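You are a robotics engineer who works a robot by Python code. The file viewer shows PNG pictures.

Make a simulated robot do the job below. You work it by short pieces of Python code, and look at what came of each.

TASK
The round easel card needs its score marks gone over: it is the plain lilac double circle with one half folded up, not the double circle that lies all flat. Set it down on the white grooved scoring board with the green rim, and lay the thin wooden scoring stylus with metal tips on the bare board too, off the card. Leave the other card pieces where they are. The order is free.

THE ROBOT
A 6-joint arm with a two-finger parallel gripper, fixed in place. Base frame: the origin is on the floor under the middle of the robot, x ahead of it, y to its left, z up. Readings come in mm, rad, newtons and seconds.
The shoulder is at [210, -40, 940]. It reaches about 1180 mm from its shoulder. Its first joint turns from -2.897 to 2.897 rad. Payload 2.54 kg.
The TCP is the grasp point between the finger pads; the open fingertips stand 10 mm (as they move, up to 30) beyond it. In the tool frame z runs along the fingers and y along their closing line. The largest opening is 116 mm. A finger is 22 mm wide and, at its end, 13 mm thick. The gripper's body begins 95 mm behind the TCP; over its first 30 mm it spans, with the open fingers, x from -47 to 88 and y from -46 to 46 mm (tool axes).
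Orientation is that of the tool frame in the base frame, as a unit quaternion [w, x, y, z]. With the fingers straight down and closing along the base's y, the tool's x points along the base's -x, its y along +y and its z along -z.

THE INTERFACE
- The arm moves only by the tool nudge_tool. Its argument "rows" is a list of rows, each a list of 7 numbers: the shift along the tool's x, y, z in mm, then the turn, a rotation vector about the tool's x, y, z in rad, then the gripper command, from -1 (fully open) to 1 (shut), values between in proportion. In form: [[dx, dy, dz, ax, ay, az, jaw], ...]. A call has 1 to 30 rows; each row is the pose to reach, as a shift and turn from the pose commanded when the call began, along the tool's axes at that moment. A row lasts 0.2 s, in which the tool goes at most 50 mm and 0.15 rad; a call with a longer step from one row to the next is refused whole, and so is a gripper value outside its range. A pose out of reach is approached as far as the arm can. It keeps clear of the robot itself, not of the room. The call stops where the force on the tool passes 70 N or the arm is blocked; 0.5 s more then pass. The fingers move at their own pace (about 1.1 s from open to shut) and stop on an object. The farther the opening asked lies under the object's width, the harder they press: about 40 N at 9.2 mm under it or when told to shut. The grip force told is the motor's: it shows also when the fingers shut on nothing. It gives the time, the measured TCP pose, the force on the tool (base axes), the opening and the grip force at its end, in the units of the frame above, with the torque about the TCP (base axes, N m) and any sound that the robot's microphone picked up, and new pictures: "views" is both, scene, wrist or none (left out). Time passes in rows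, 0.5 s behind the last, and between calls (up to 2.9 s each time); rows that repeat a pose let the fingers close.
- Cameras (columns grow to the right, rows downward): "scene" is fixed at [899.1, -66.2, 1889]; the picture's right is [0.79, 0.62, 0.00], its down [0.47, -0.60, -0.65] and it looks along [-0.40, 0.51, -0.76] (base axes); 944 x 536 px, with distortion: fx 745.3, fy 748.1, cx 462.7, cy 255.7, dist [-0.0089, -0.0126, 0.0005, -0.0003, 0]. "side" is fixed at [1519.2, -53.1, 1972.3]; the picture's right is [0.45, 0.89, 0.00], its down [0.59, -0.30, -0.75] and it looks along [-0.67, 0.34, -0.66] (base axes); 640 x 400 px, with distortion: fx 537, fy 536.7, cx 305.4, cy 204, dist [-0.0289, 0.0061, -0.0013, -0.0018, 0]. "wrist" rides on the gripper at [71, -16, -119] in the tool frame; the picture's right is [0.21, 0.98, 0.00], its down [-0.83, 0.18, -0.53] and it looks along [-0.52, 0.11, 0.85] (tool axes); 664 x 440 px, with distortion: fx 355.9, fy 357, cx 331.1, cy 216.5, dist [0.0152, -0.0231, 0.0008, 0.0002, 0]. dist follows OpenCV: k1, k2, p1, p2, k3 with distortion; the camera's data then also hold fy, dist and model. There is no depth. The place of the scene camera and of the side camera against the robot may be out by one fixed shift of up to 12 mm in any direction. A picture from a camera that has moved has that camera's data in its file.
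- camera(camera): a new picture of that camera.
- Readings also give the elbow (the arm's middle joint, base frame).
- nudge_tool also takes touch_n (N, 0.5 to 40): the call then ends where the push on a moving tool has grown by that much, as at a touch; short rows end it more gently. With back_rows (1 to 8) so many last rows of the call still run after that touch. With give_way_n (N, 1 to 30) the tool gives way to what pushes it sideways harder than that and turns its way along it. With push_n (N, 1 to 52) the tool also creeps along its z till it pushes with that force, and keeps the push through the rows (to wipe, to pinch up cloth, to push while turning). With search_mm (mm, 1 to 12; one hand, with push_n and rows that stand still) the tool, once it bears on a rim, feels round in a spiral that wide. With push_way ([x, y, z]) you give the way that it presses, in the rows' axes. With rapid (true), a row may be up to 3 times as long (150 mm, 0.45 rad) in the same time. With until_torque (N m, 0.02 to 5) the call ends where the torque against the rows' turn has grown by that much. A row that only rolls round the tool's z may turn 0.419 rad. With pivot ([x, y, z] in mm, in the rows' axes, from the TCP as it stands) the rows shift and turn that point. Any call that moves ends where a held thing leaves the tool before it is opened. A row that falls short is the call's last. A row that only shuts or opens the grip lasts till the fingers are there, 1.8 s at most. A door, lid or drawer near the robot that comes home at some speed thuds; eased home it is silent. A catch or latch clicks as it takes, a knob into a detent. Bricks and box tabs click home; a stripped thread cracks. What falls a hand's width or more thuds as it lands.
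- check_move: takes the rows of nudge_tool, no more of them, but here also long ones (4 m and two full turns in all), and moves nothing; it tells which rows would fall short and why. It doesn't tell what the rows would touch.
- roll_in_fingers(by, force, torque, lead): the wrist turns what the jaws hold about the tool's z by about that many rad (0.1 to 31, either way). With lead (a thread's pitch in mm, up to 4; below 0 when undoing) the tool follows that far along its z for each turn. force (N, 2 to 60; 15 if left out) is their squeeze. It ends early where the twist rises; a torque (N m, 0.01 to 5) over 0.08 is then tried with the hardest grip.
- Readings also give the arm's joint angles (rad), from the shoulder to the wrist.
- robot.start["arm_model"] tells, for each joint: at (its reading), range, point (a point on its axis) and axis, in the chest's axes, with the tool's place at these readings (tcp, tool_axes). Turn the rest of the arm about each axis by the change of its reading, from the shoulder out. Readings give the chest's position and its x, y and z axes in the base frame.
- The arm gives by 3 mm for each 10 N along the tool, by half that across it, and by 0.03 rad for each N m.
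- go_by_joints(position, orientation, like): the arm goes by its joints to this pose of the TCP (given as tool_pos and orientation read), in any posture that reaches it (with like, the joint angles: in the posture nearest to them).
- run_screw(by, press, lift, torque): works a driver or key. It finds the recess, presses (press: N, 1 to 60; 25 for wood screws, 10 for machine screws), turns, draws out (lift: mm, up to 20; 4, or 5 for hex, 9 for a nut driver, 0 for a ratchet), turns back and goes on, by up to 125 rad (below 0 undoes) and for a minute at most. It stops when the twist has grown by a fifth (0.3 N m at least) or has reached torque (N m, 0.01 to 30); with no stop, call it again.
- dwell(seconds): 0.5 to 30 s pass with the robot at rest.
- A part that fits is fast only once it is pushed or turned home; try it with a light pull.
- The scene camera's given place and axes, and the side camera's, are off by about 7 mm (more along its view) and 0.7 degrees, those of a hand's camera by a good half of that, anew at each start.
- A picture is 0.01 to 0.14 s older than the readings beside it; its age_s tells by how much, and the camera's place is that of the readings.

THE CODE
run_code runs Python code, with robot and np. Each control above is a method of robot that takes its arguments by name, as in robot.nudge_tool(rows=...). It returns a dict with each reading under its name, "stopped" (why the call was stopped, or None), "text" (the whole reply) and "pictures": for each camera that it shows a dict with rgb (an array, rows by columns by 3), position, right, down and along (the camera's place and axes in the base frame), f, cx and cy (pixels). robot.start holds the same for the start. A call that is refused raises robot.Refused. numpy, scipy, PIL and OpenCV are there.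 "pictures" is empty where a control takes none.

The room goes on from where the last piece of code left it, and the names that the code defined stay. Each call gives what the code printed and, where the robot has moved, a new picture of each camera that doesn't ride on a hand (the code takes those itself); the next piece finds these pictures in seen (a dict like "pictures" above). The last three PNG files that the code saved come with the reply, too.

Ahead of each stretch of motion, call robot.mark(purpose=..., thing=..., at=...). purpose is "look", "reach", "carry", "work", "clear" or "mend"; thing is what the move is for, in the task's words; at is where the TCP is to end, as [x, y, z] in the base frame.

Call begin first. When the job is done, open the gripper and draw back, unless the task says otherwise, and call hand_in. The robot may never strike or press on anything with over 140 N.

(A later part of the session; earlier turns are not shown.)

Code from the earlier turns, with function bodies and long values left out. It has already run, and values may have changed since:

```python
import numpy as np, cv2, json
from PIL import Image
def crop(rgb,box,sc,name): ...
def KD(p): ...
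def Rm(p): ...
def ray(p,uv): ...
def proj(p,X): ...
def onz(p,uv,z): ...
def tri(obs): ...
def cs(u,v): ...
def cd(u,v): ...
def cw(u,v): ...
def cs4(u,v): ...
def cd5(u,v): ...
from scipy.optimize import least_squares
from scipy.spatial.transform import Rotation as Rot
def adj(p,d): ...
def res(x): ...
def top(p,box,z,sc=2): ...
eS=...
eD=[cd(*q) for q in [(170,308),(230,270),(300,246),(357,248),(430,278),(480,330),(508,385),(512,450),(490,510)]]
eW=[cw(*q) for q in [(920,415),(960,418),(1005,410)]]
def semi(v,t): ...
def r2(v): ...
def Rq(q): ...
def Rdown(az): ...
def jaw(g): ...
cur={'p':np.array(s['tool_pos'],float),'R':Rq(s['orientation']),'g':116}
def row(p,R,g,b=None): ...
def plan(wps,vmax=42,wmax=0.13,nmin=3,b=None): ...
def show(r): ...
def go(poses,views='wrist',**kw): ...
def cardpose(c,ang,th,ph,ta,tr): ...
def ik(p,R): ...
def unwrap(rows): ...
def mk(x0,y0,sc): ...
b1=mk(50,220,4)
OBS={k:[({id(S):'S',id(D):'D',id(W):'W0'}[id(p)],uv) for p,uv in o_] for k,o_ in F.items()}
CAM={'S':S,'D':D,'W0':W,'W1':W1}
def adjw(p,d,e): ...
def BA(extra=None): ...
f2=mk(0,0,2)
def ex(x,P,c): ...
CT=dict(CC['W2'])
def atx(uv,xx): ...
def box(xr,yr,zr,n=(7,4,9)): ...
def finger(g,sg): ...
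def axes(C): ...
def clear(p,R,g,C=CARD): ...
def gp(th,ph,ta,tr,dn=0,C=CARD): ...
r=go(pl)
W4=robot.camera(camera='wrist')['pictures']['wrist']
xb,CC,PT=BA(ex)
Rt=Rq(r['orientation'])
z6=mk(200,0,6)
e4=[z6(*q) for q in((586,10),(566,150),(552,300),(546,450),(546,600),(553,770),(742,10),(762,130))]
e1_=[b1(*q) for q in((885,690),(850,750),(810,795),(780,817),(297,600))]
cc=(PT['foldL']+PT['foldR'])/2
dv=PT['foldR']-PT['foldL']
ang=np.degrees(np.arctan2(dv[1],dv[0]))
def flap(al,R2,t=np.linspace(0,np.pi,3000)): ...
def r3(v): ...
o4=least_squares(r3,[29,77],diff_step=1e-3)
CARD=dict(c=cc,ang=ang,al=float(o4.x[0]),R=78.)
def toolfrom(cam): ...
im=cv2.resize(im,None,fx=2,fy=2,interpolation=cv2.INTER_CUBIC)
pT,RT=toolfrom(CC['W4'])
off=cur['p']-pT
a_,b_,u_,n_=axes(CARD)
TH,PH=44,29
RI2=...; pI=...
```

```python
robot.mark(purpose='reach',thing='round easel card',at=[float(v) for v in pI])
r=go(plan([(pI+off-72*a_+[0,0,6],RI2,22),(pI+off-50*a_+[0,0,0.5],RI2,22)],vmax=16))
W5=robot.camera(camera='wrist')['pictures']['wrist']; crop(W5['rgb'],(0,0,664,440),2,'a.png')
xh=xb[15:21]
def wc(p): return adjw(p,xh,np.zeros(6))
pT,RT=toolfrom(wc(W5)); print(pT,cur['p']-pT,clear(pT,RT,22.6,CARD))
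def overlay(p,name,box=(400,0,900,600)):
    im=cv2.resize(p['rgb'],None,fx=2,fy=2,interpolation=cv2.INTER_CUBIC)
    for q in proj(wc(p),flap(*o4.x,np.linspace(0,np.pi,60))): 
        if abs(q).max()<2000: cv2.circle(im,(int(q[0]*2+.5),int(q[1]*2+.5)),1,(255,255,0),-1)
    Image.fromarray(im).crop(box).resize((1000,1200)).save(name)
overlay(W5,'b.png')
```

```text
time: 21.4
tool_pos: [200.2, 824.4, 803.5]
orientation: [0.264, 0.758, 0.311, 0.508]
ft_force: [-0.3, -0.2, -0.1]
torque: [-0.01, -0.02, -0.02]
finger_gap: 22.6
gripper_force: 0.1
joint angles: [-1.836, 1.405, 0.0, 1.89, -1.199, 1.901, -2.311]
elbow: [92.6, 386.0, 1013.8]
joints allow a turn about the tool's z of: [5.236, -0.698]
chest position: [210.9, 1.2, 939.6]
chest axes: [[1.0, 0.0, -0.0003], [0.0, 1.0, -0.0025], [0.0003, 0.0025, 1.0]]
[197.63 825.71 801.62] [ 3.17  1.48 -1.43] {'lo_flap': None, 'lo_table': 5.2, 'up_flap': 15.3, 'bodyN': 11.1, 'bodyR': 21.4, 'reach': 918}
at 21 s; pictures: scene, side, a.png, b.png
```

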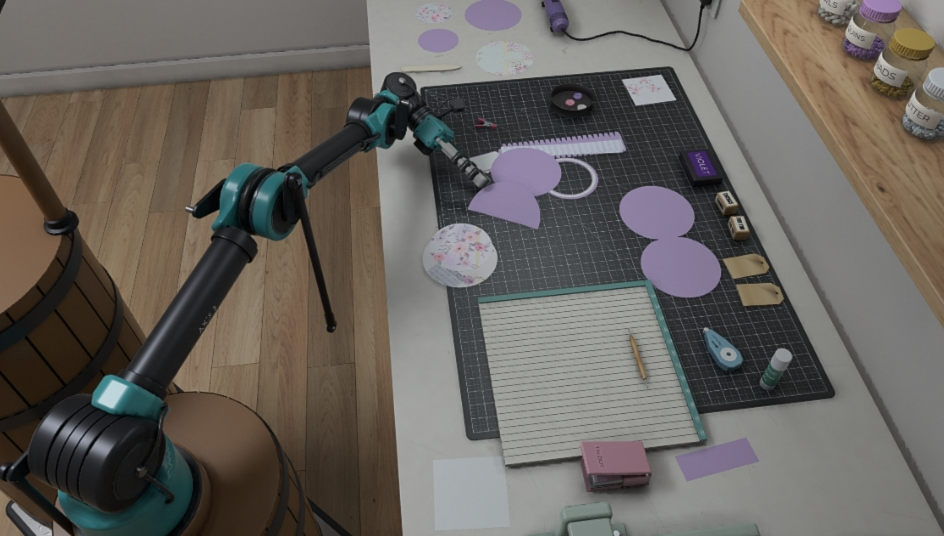

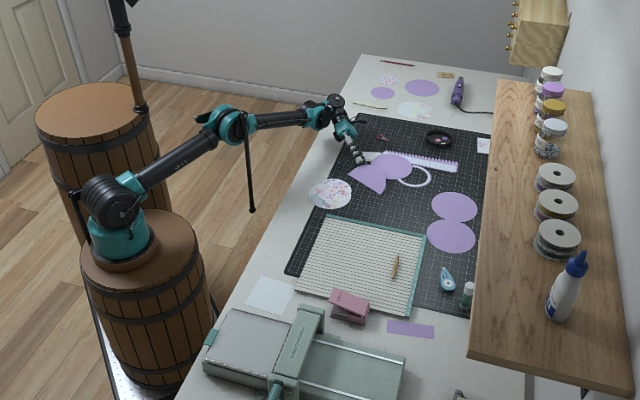

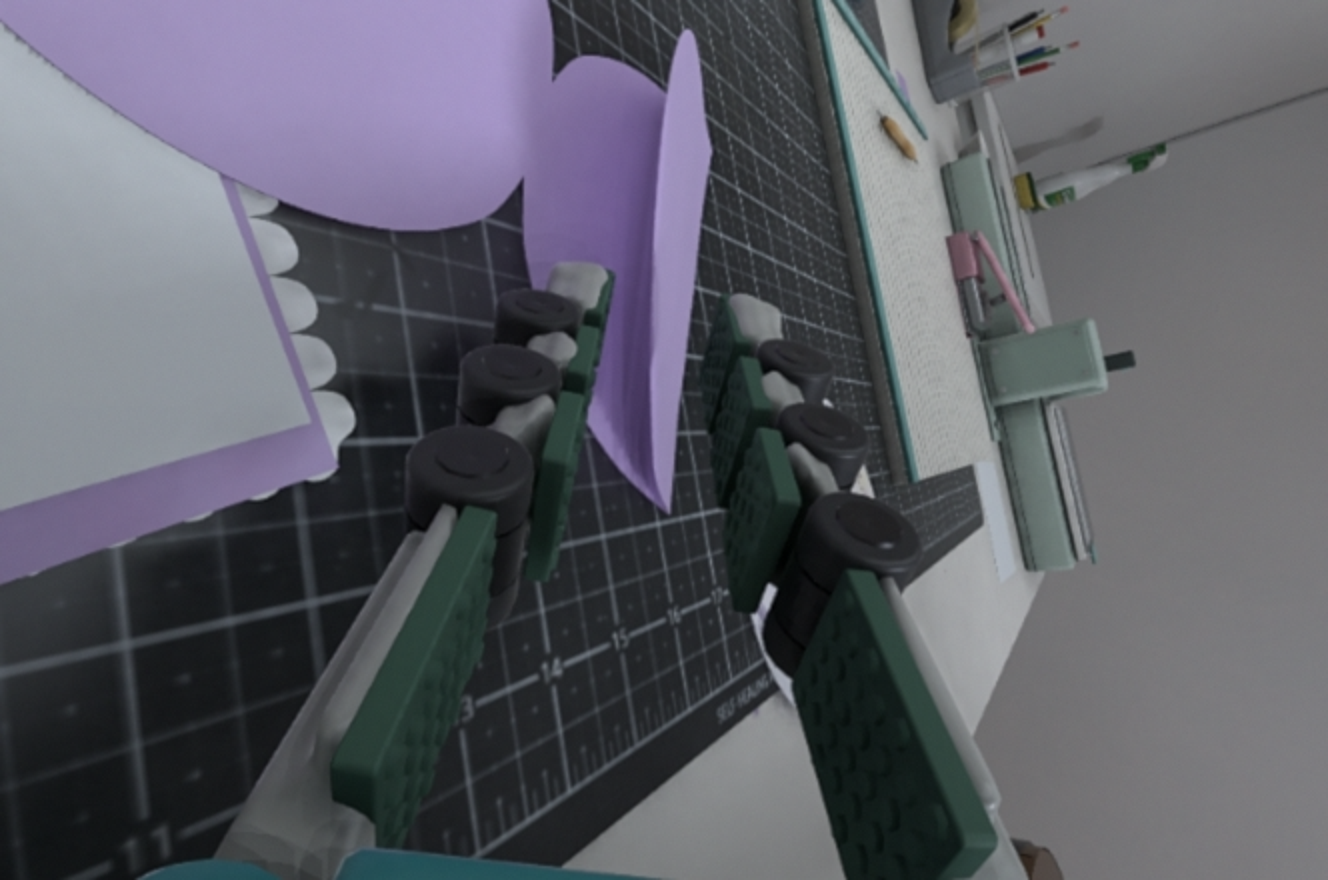

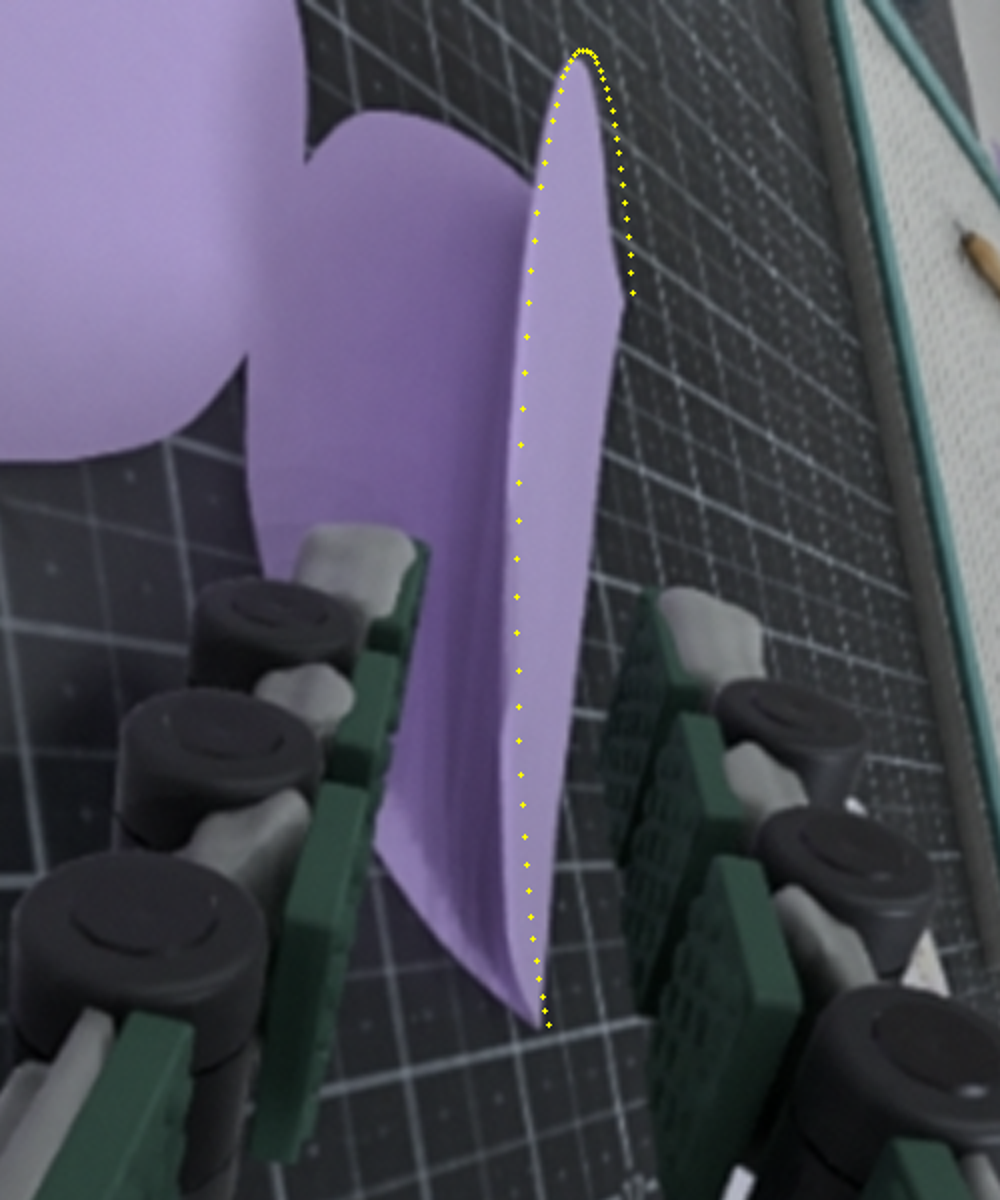

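```python
p0=cur['p'].copy()
r=go(plan([(p0+50*a_+[0,0,-0.3],RI2,22)],vmax=12))
W6=robot.camera(camera='wrist')['pictures']['wrist']; crop(W6['rgb'],(0,0,664,440),2,'a.png')
pT,RT=toolfrom(wc(W6)); print(pT,cur['p']-pT,clear(pT,RT,22.6,CARD))
overlay(W6,'b.png',(450,100,950,700))
crop(robot.camera(camera='scene')['pictures']['scene']['rgb'],(420,110,620,250),6,'c.png')
```

```text
time: 23.1
tool_pos: [248.2, 839.3, 802.7]
orientation: [0.264, 0.758, 0.311, 0.508]
ft_force: [1.0, -0.3, -0.1]
torque: [0.0, 0.01, 0.01]
finger_gap: 22.6
gripper_force: 0.1
joint angles: [-1.78, 1.417, 0.0, 1.874, -1.204, 1.848, -2.332]
elbow: [119.0, 391.6, 1010.2]
joints allow a turn about the tool's z of: [5.236, -0.524]
chest position: [211.0, 1.2, 939.6]
chest axes: [[1.0, 0.0, -0.0003], [0.0, 1.0, -0.0026], [0.0003, 0.0026, 1.0]]
[245.98 841.23 803.53] [ 2.74  0.24 -3.65] {'lo_flap': 4.6, 'lo_table': 7.1, 'up_flap': 10.2, 'bodyN': 13.1, 'bodyR': 23.3, 'reach': 921}
at 23 s; pictures: scene, side, a.png, b.png, c.png
```

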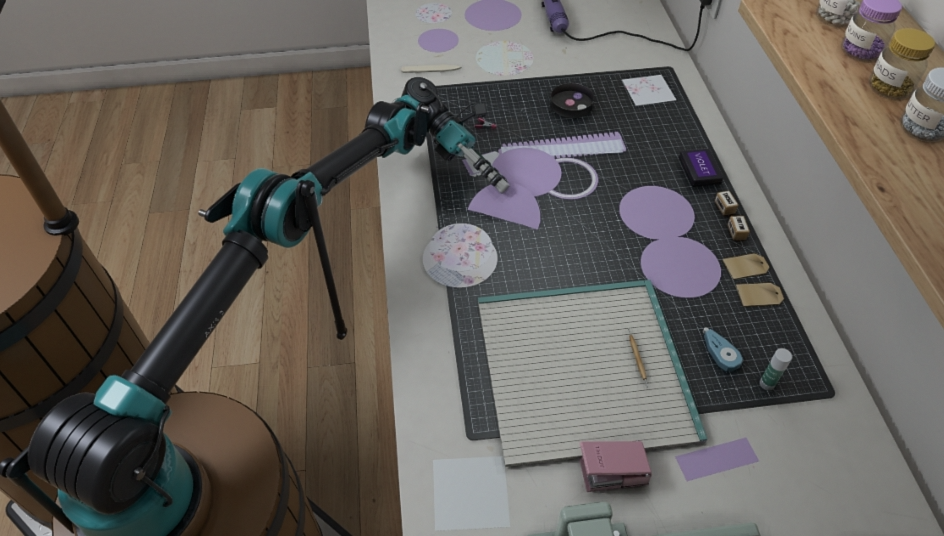

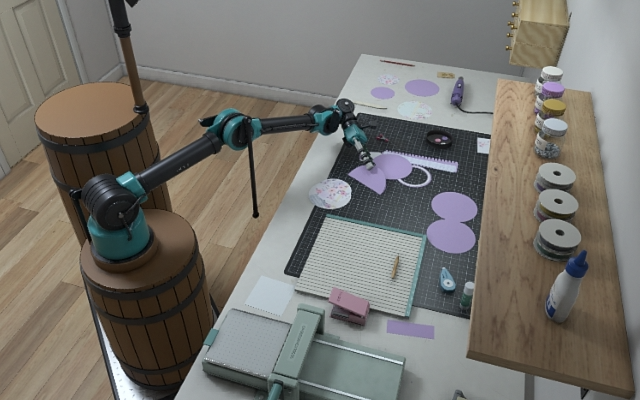

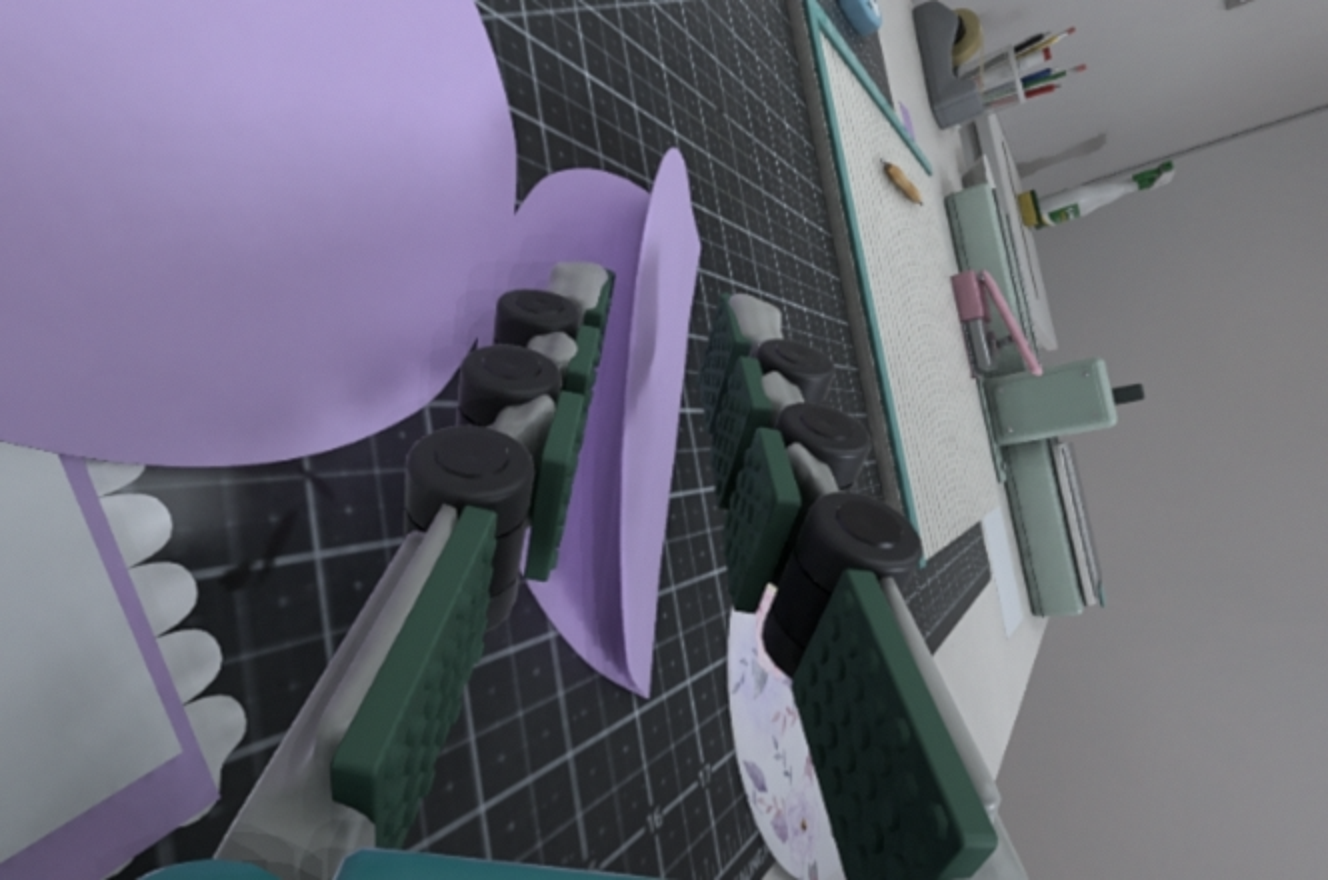

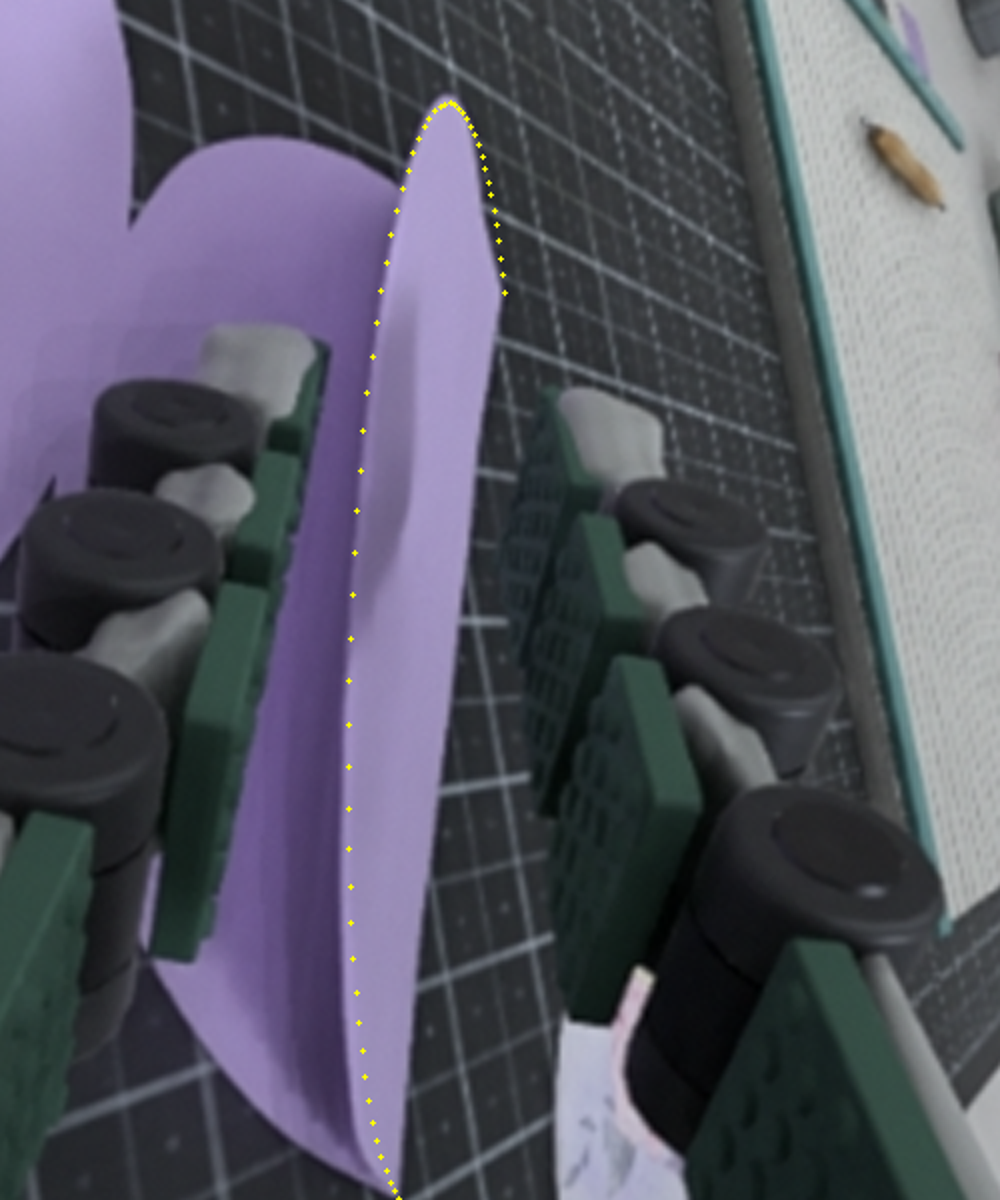

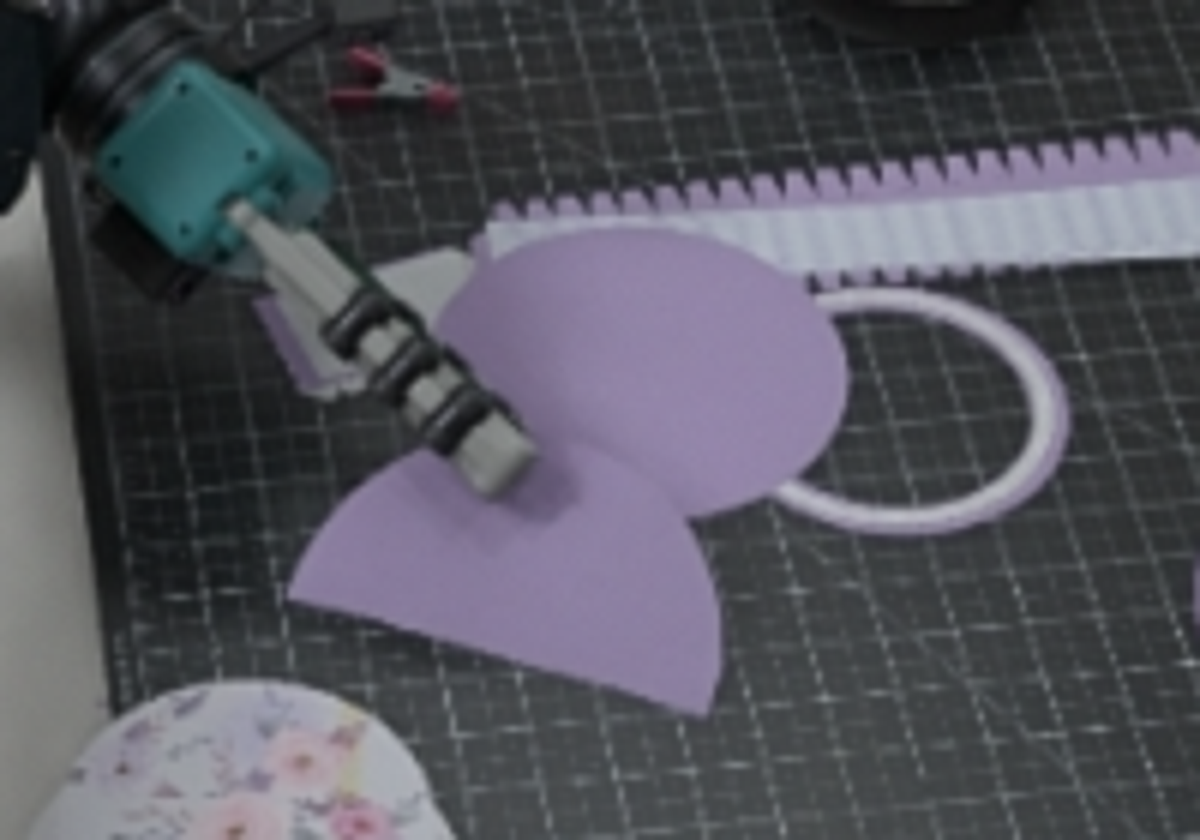

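```python
robot.mark(purpose='carry',thing='round easel card',at=[float(v) for v in cur['p']+[0,0,16]])
p0=cur['p'].copy()
seq=[(0,15),(3,10),(8,6),(13,0),(16,0),(16,0),(16,0)]
r=go([(p0+[0,0,h],RI2,g) for h,g in seq])
W7=robot.camera(camera='wrist')['pictures']['wrist']; crop(W7['rgb'],(0,0,664,440),2,'a.png')
S7=robot.camera(camera='scene')['pictures']['scene']; crop(S7['rgb'],(420,100,640,250),6,'b.png')
D7=robot.camera(camera='side')['pictures']['side']; crop(D7['rgb'],(320,110,470,210),8,'c.png')
```

```text
time: 25.4
tool_pos: [248.1, 838.6, 817.7]
orientation: [0.262, 0.758, 0.312, 0.51]
ft_force: [2.4, -1.2, -1.5]
mean force: [-0.31, 0.51, -0.49]
torque: [-0.01, -0.01, 0.0]
finger_gap: 2.4
gripper_force: 35.5
joint angles: [-1.782, 1.395, 0.0, 1.861, -1.21, 1.848, -2.33]
elbow: [117.4, 389.8, 1014.8]
joints allow a turn about the tool's z of: [5.236, -0.524]
chest position: [210.9, 1.2, 939.6]
chest axes: [[1.0, 0.0, -0.0003], [0.0, 1.0, -0.0026], [0.0003, 0.0026, 1.0]]
at 27 s; pictures: scene, side, a.png, b.png, c.png
```

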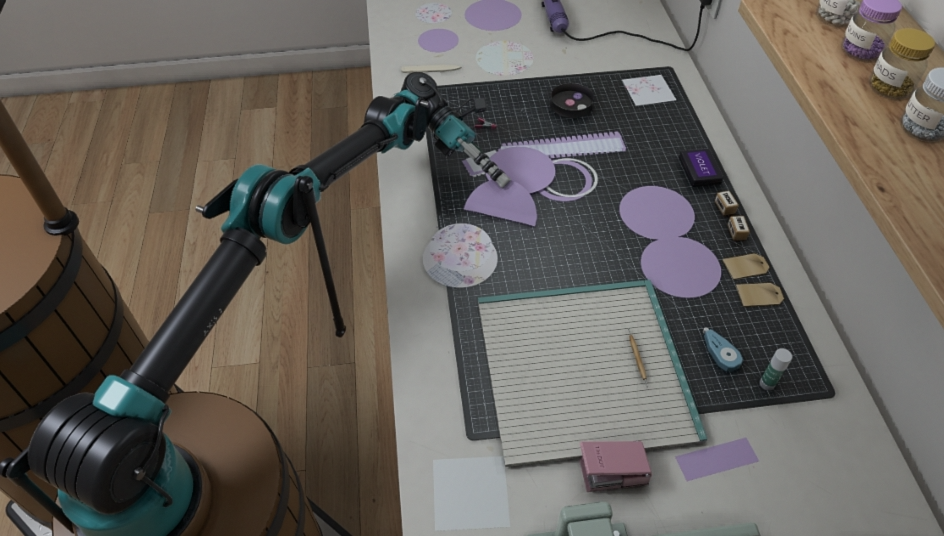

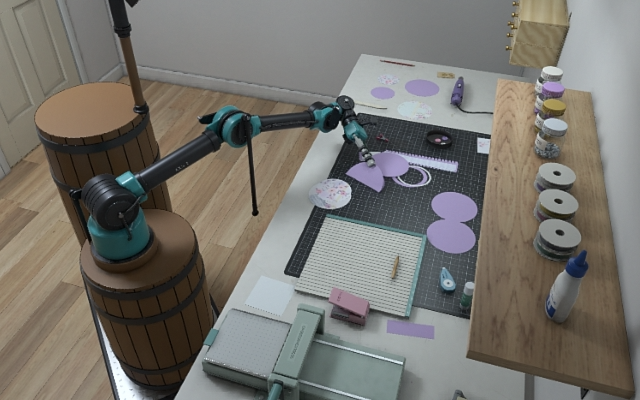

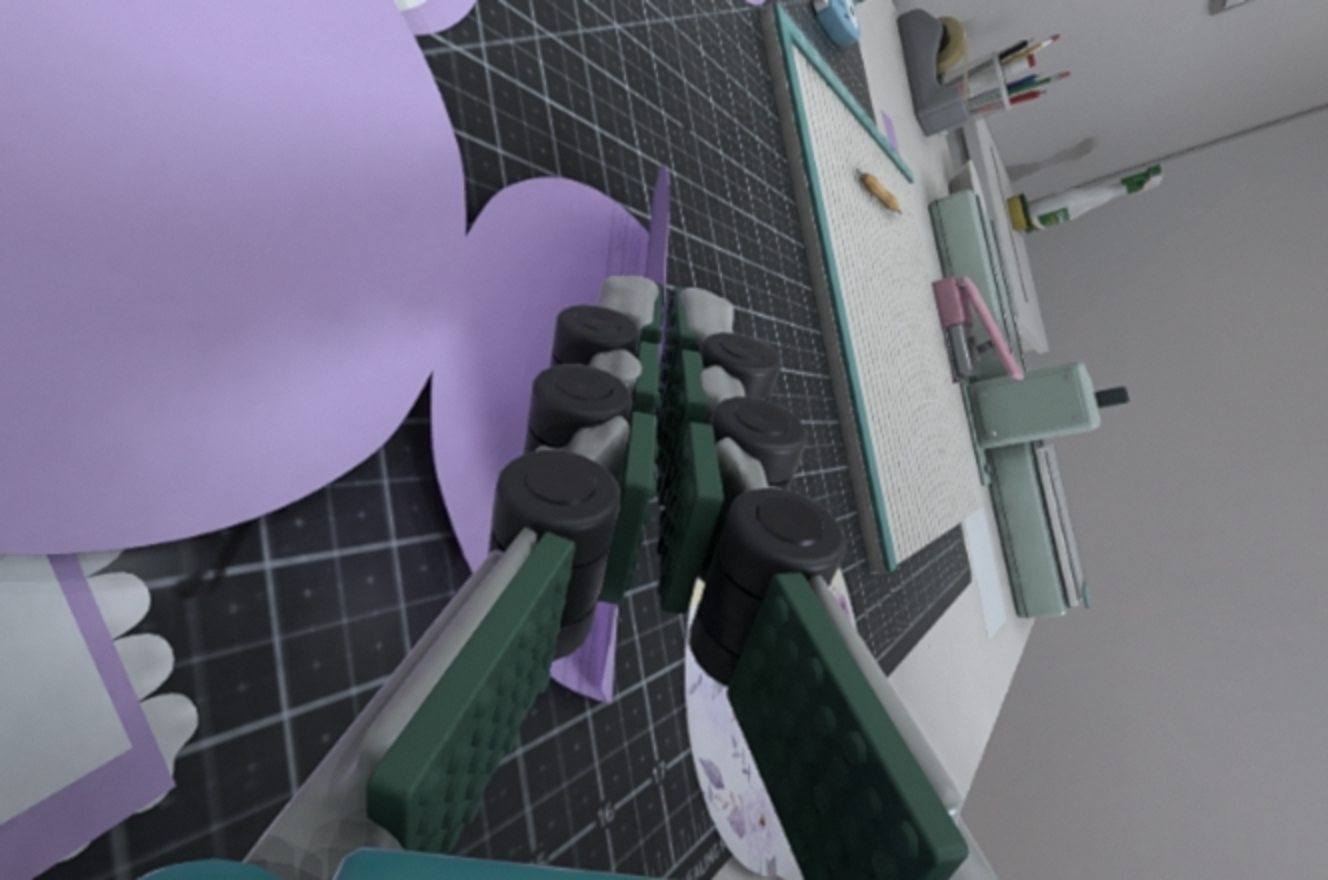

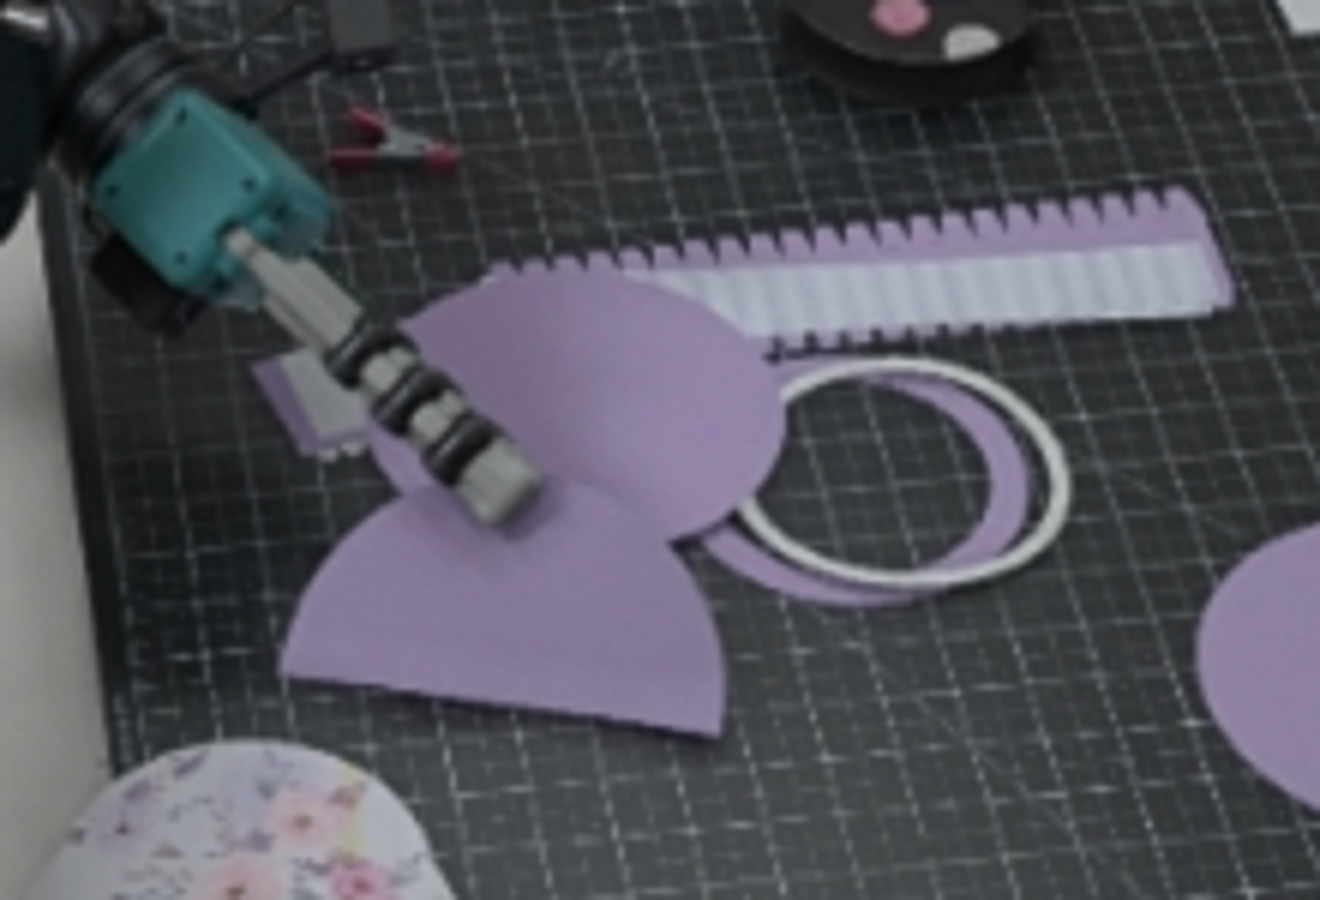

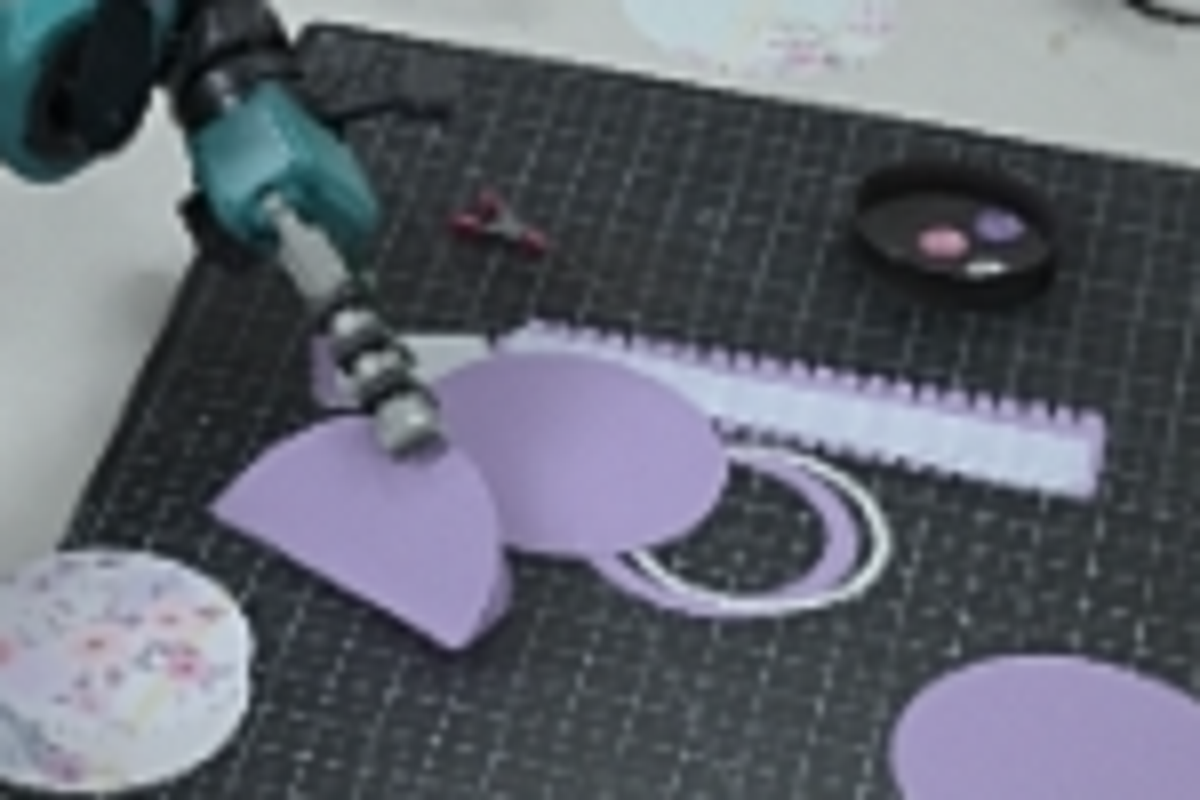

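```python
def reS(p): q=dict(CC['S']); q['rgb']=p['rgb']; return q
def reD(p): q=dict(CC['D']); q['rgb']=p['rgb']; return q
A_=top(CC['S'],(100,430,730,1080),763,2.2); B_=top(reS(S7),(100,430,730,1080),763,2.2)
Image.fromarray(np.hstack([A_,B_])).save('a.png')
A_=top(CC['D'],(100,430,730,1080),763,2.2); B_=top(reD(D7),(100,430,730,1080),763,2.2)
Image.fromarray(np.hstack([A_,B_])).save('b.png')
s7=mk(420,100,6); d7=mk(320,110,8)
print('foldL',tri([(CC['S'],s7(279,675)),(CC['D'],d7(208,512)),(wc(W7),f2(610,703))]))
print('foldR',tri([(CC['S'],s7(722,740)),(CC['D'],d7(457,652))]))
print('notchL',onz(wc(W7),f2(432,372),763),'before',onz(wc(W6),f2(477,338),763), onz(wc(W5),f2(523,178),763))
print('notchR',onz(wc(W7),f2(467,237),763),'before',onz(wc(W6),f2(515,214),763), onz(wc(W5),f2(553,82),763))
crop(W7['rgb'],(130,0,400,200),5,'c.png')
```

```text
foldL (array([224.95, 759.47, 762.31]), [3.5, 4.1, 1.3])
foldR (array([387.75, 787.05, 801.52]), [5.2, 5.2])
notchL [255.62 855.53 763.  ] before [257.85 858.98 763.  ] [253.53 858.29 763.  ]
notchR [293.07 868.91 763.  ] before [293.62 869.27 763.  ] [289.46 868.56 763.  ]
at 27 s; pictures: a.png, b.png, c.png
```

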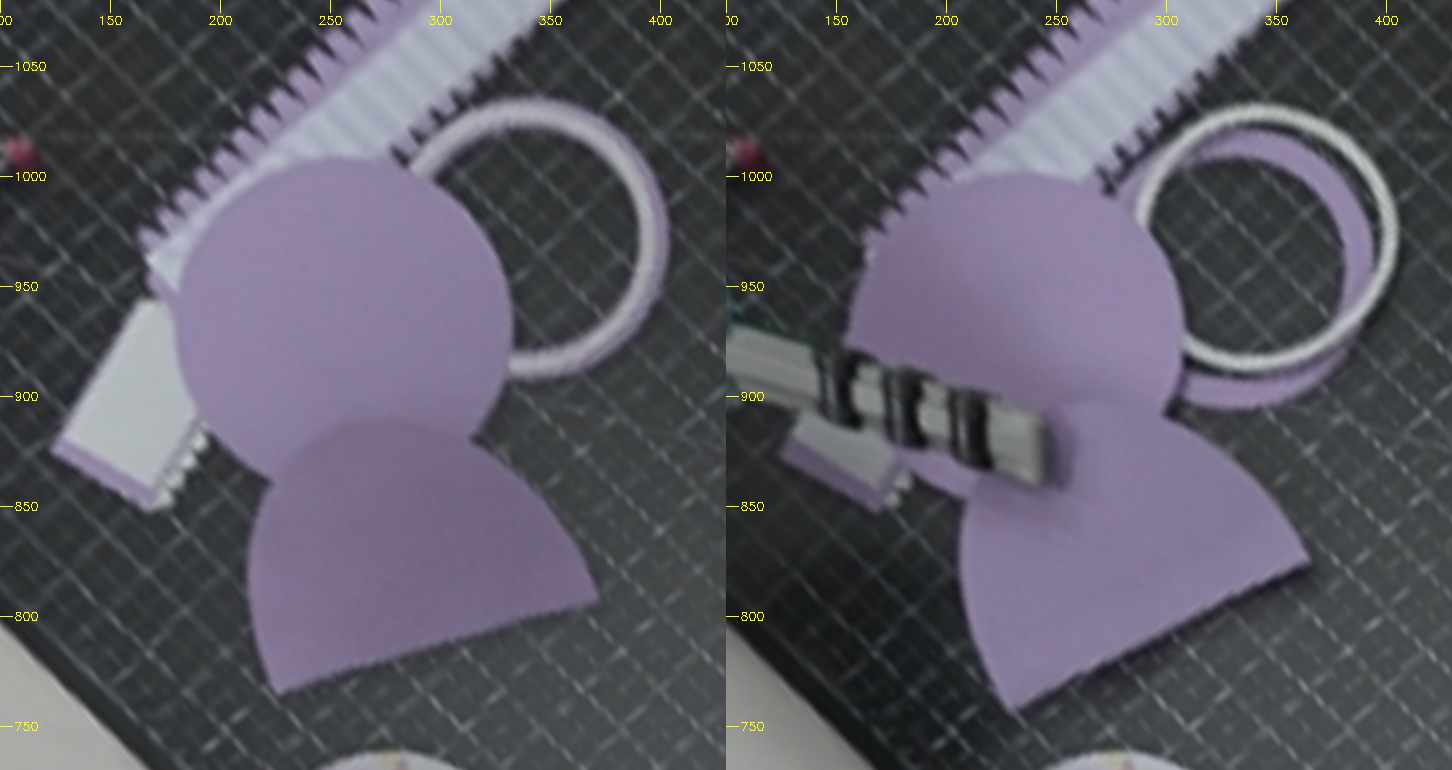

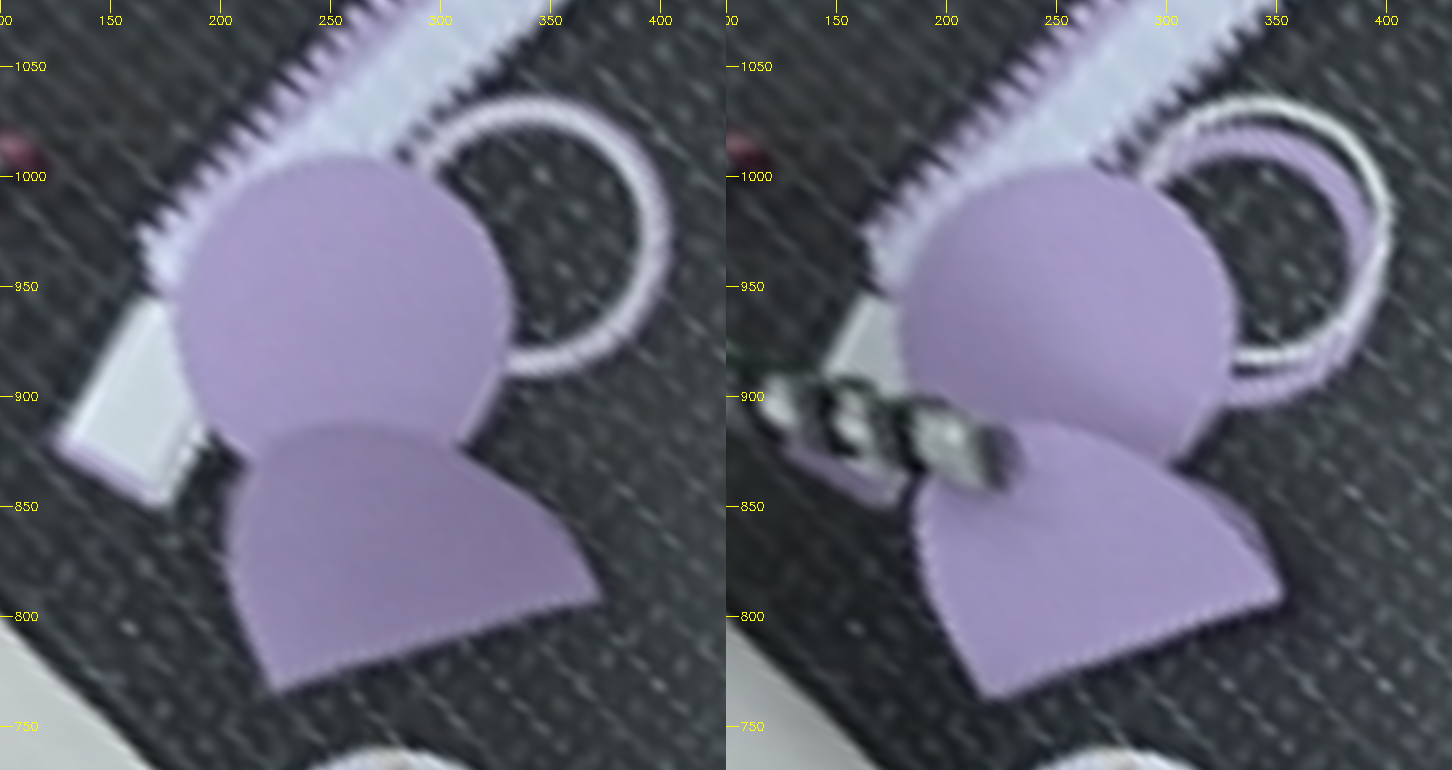

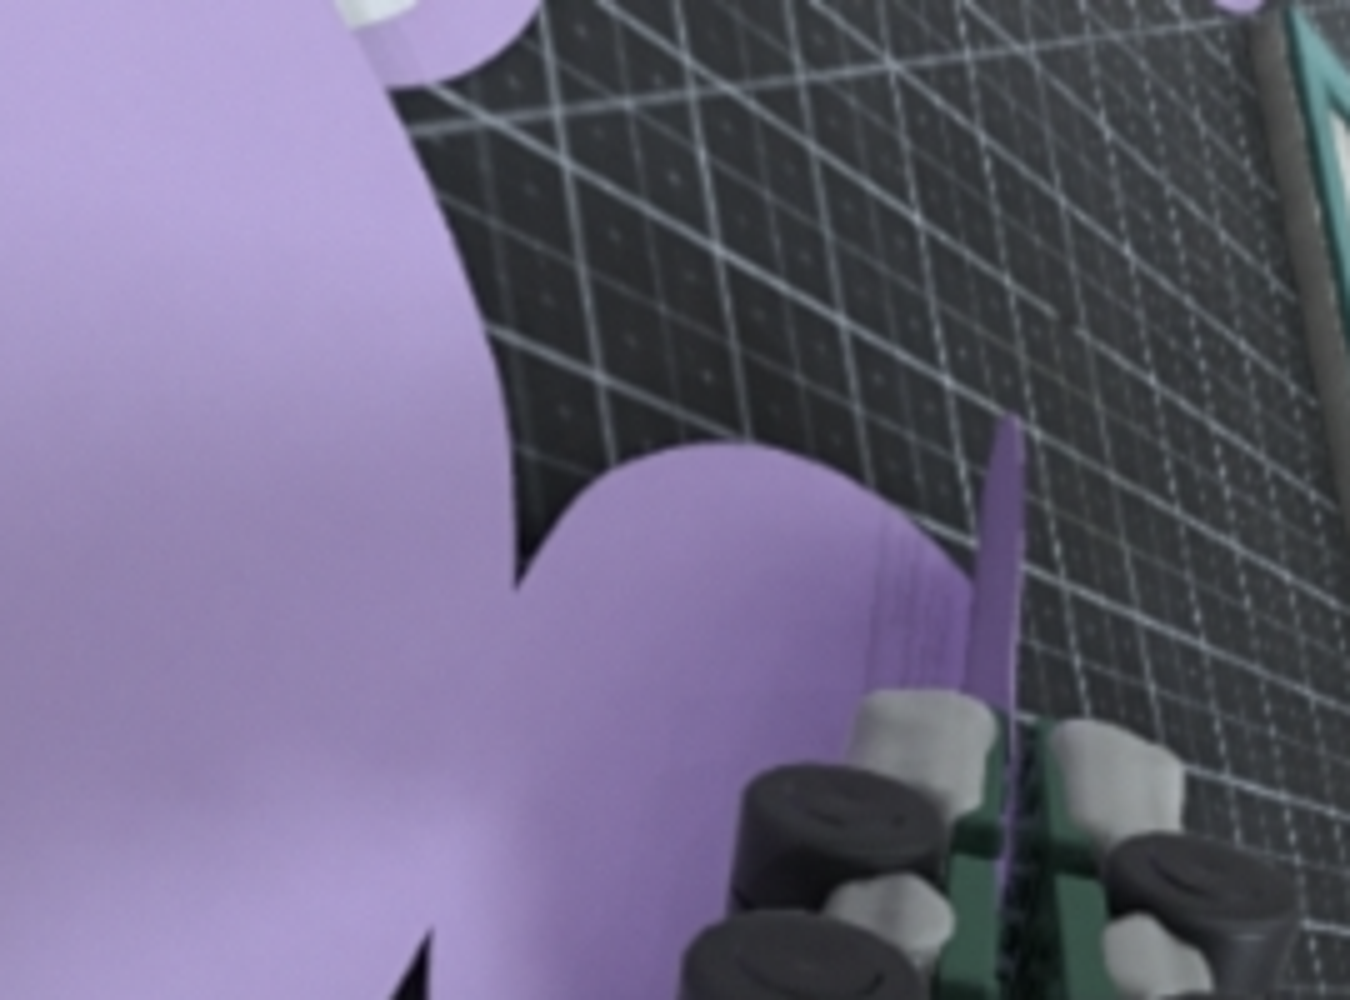

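```python
ims=[];ims2=[];ims3=[]
for i in range(3):
    q=robot.camera(camera='scene'); p=q['pictures']['scene']; ims.append(top(reS(p),(100,430,730,1080),763,1.5)); print(q['text'],p['age_s'])
    q=robot.camera(camera='side'); p=q['pictures']['side']; ims2.append(top(reD(p),(100,430,730,1080),763,1.5))
    ims3.append(robot.camera(camera='wrist')['pictures']['wrist']['rgb'][:,:495])
Image.fromarray(np.vstack([np.hstack(ims),np.hstack(ims2)])).save('a.png')
Image.fromarray(np.hstack(ims3)).save('b.png')
Image.fromarray(np.hstack([top(reS(seen['scene']),(100,430,730,1080),763,2),top(reD(seen['side']),(100,430,730,1080),763,2)])).save('c.png')
```

```text
taken 0.118
taken 0.115
taken 0.131
at 35 s; pictures: a.png, b.png, c.png
```

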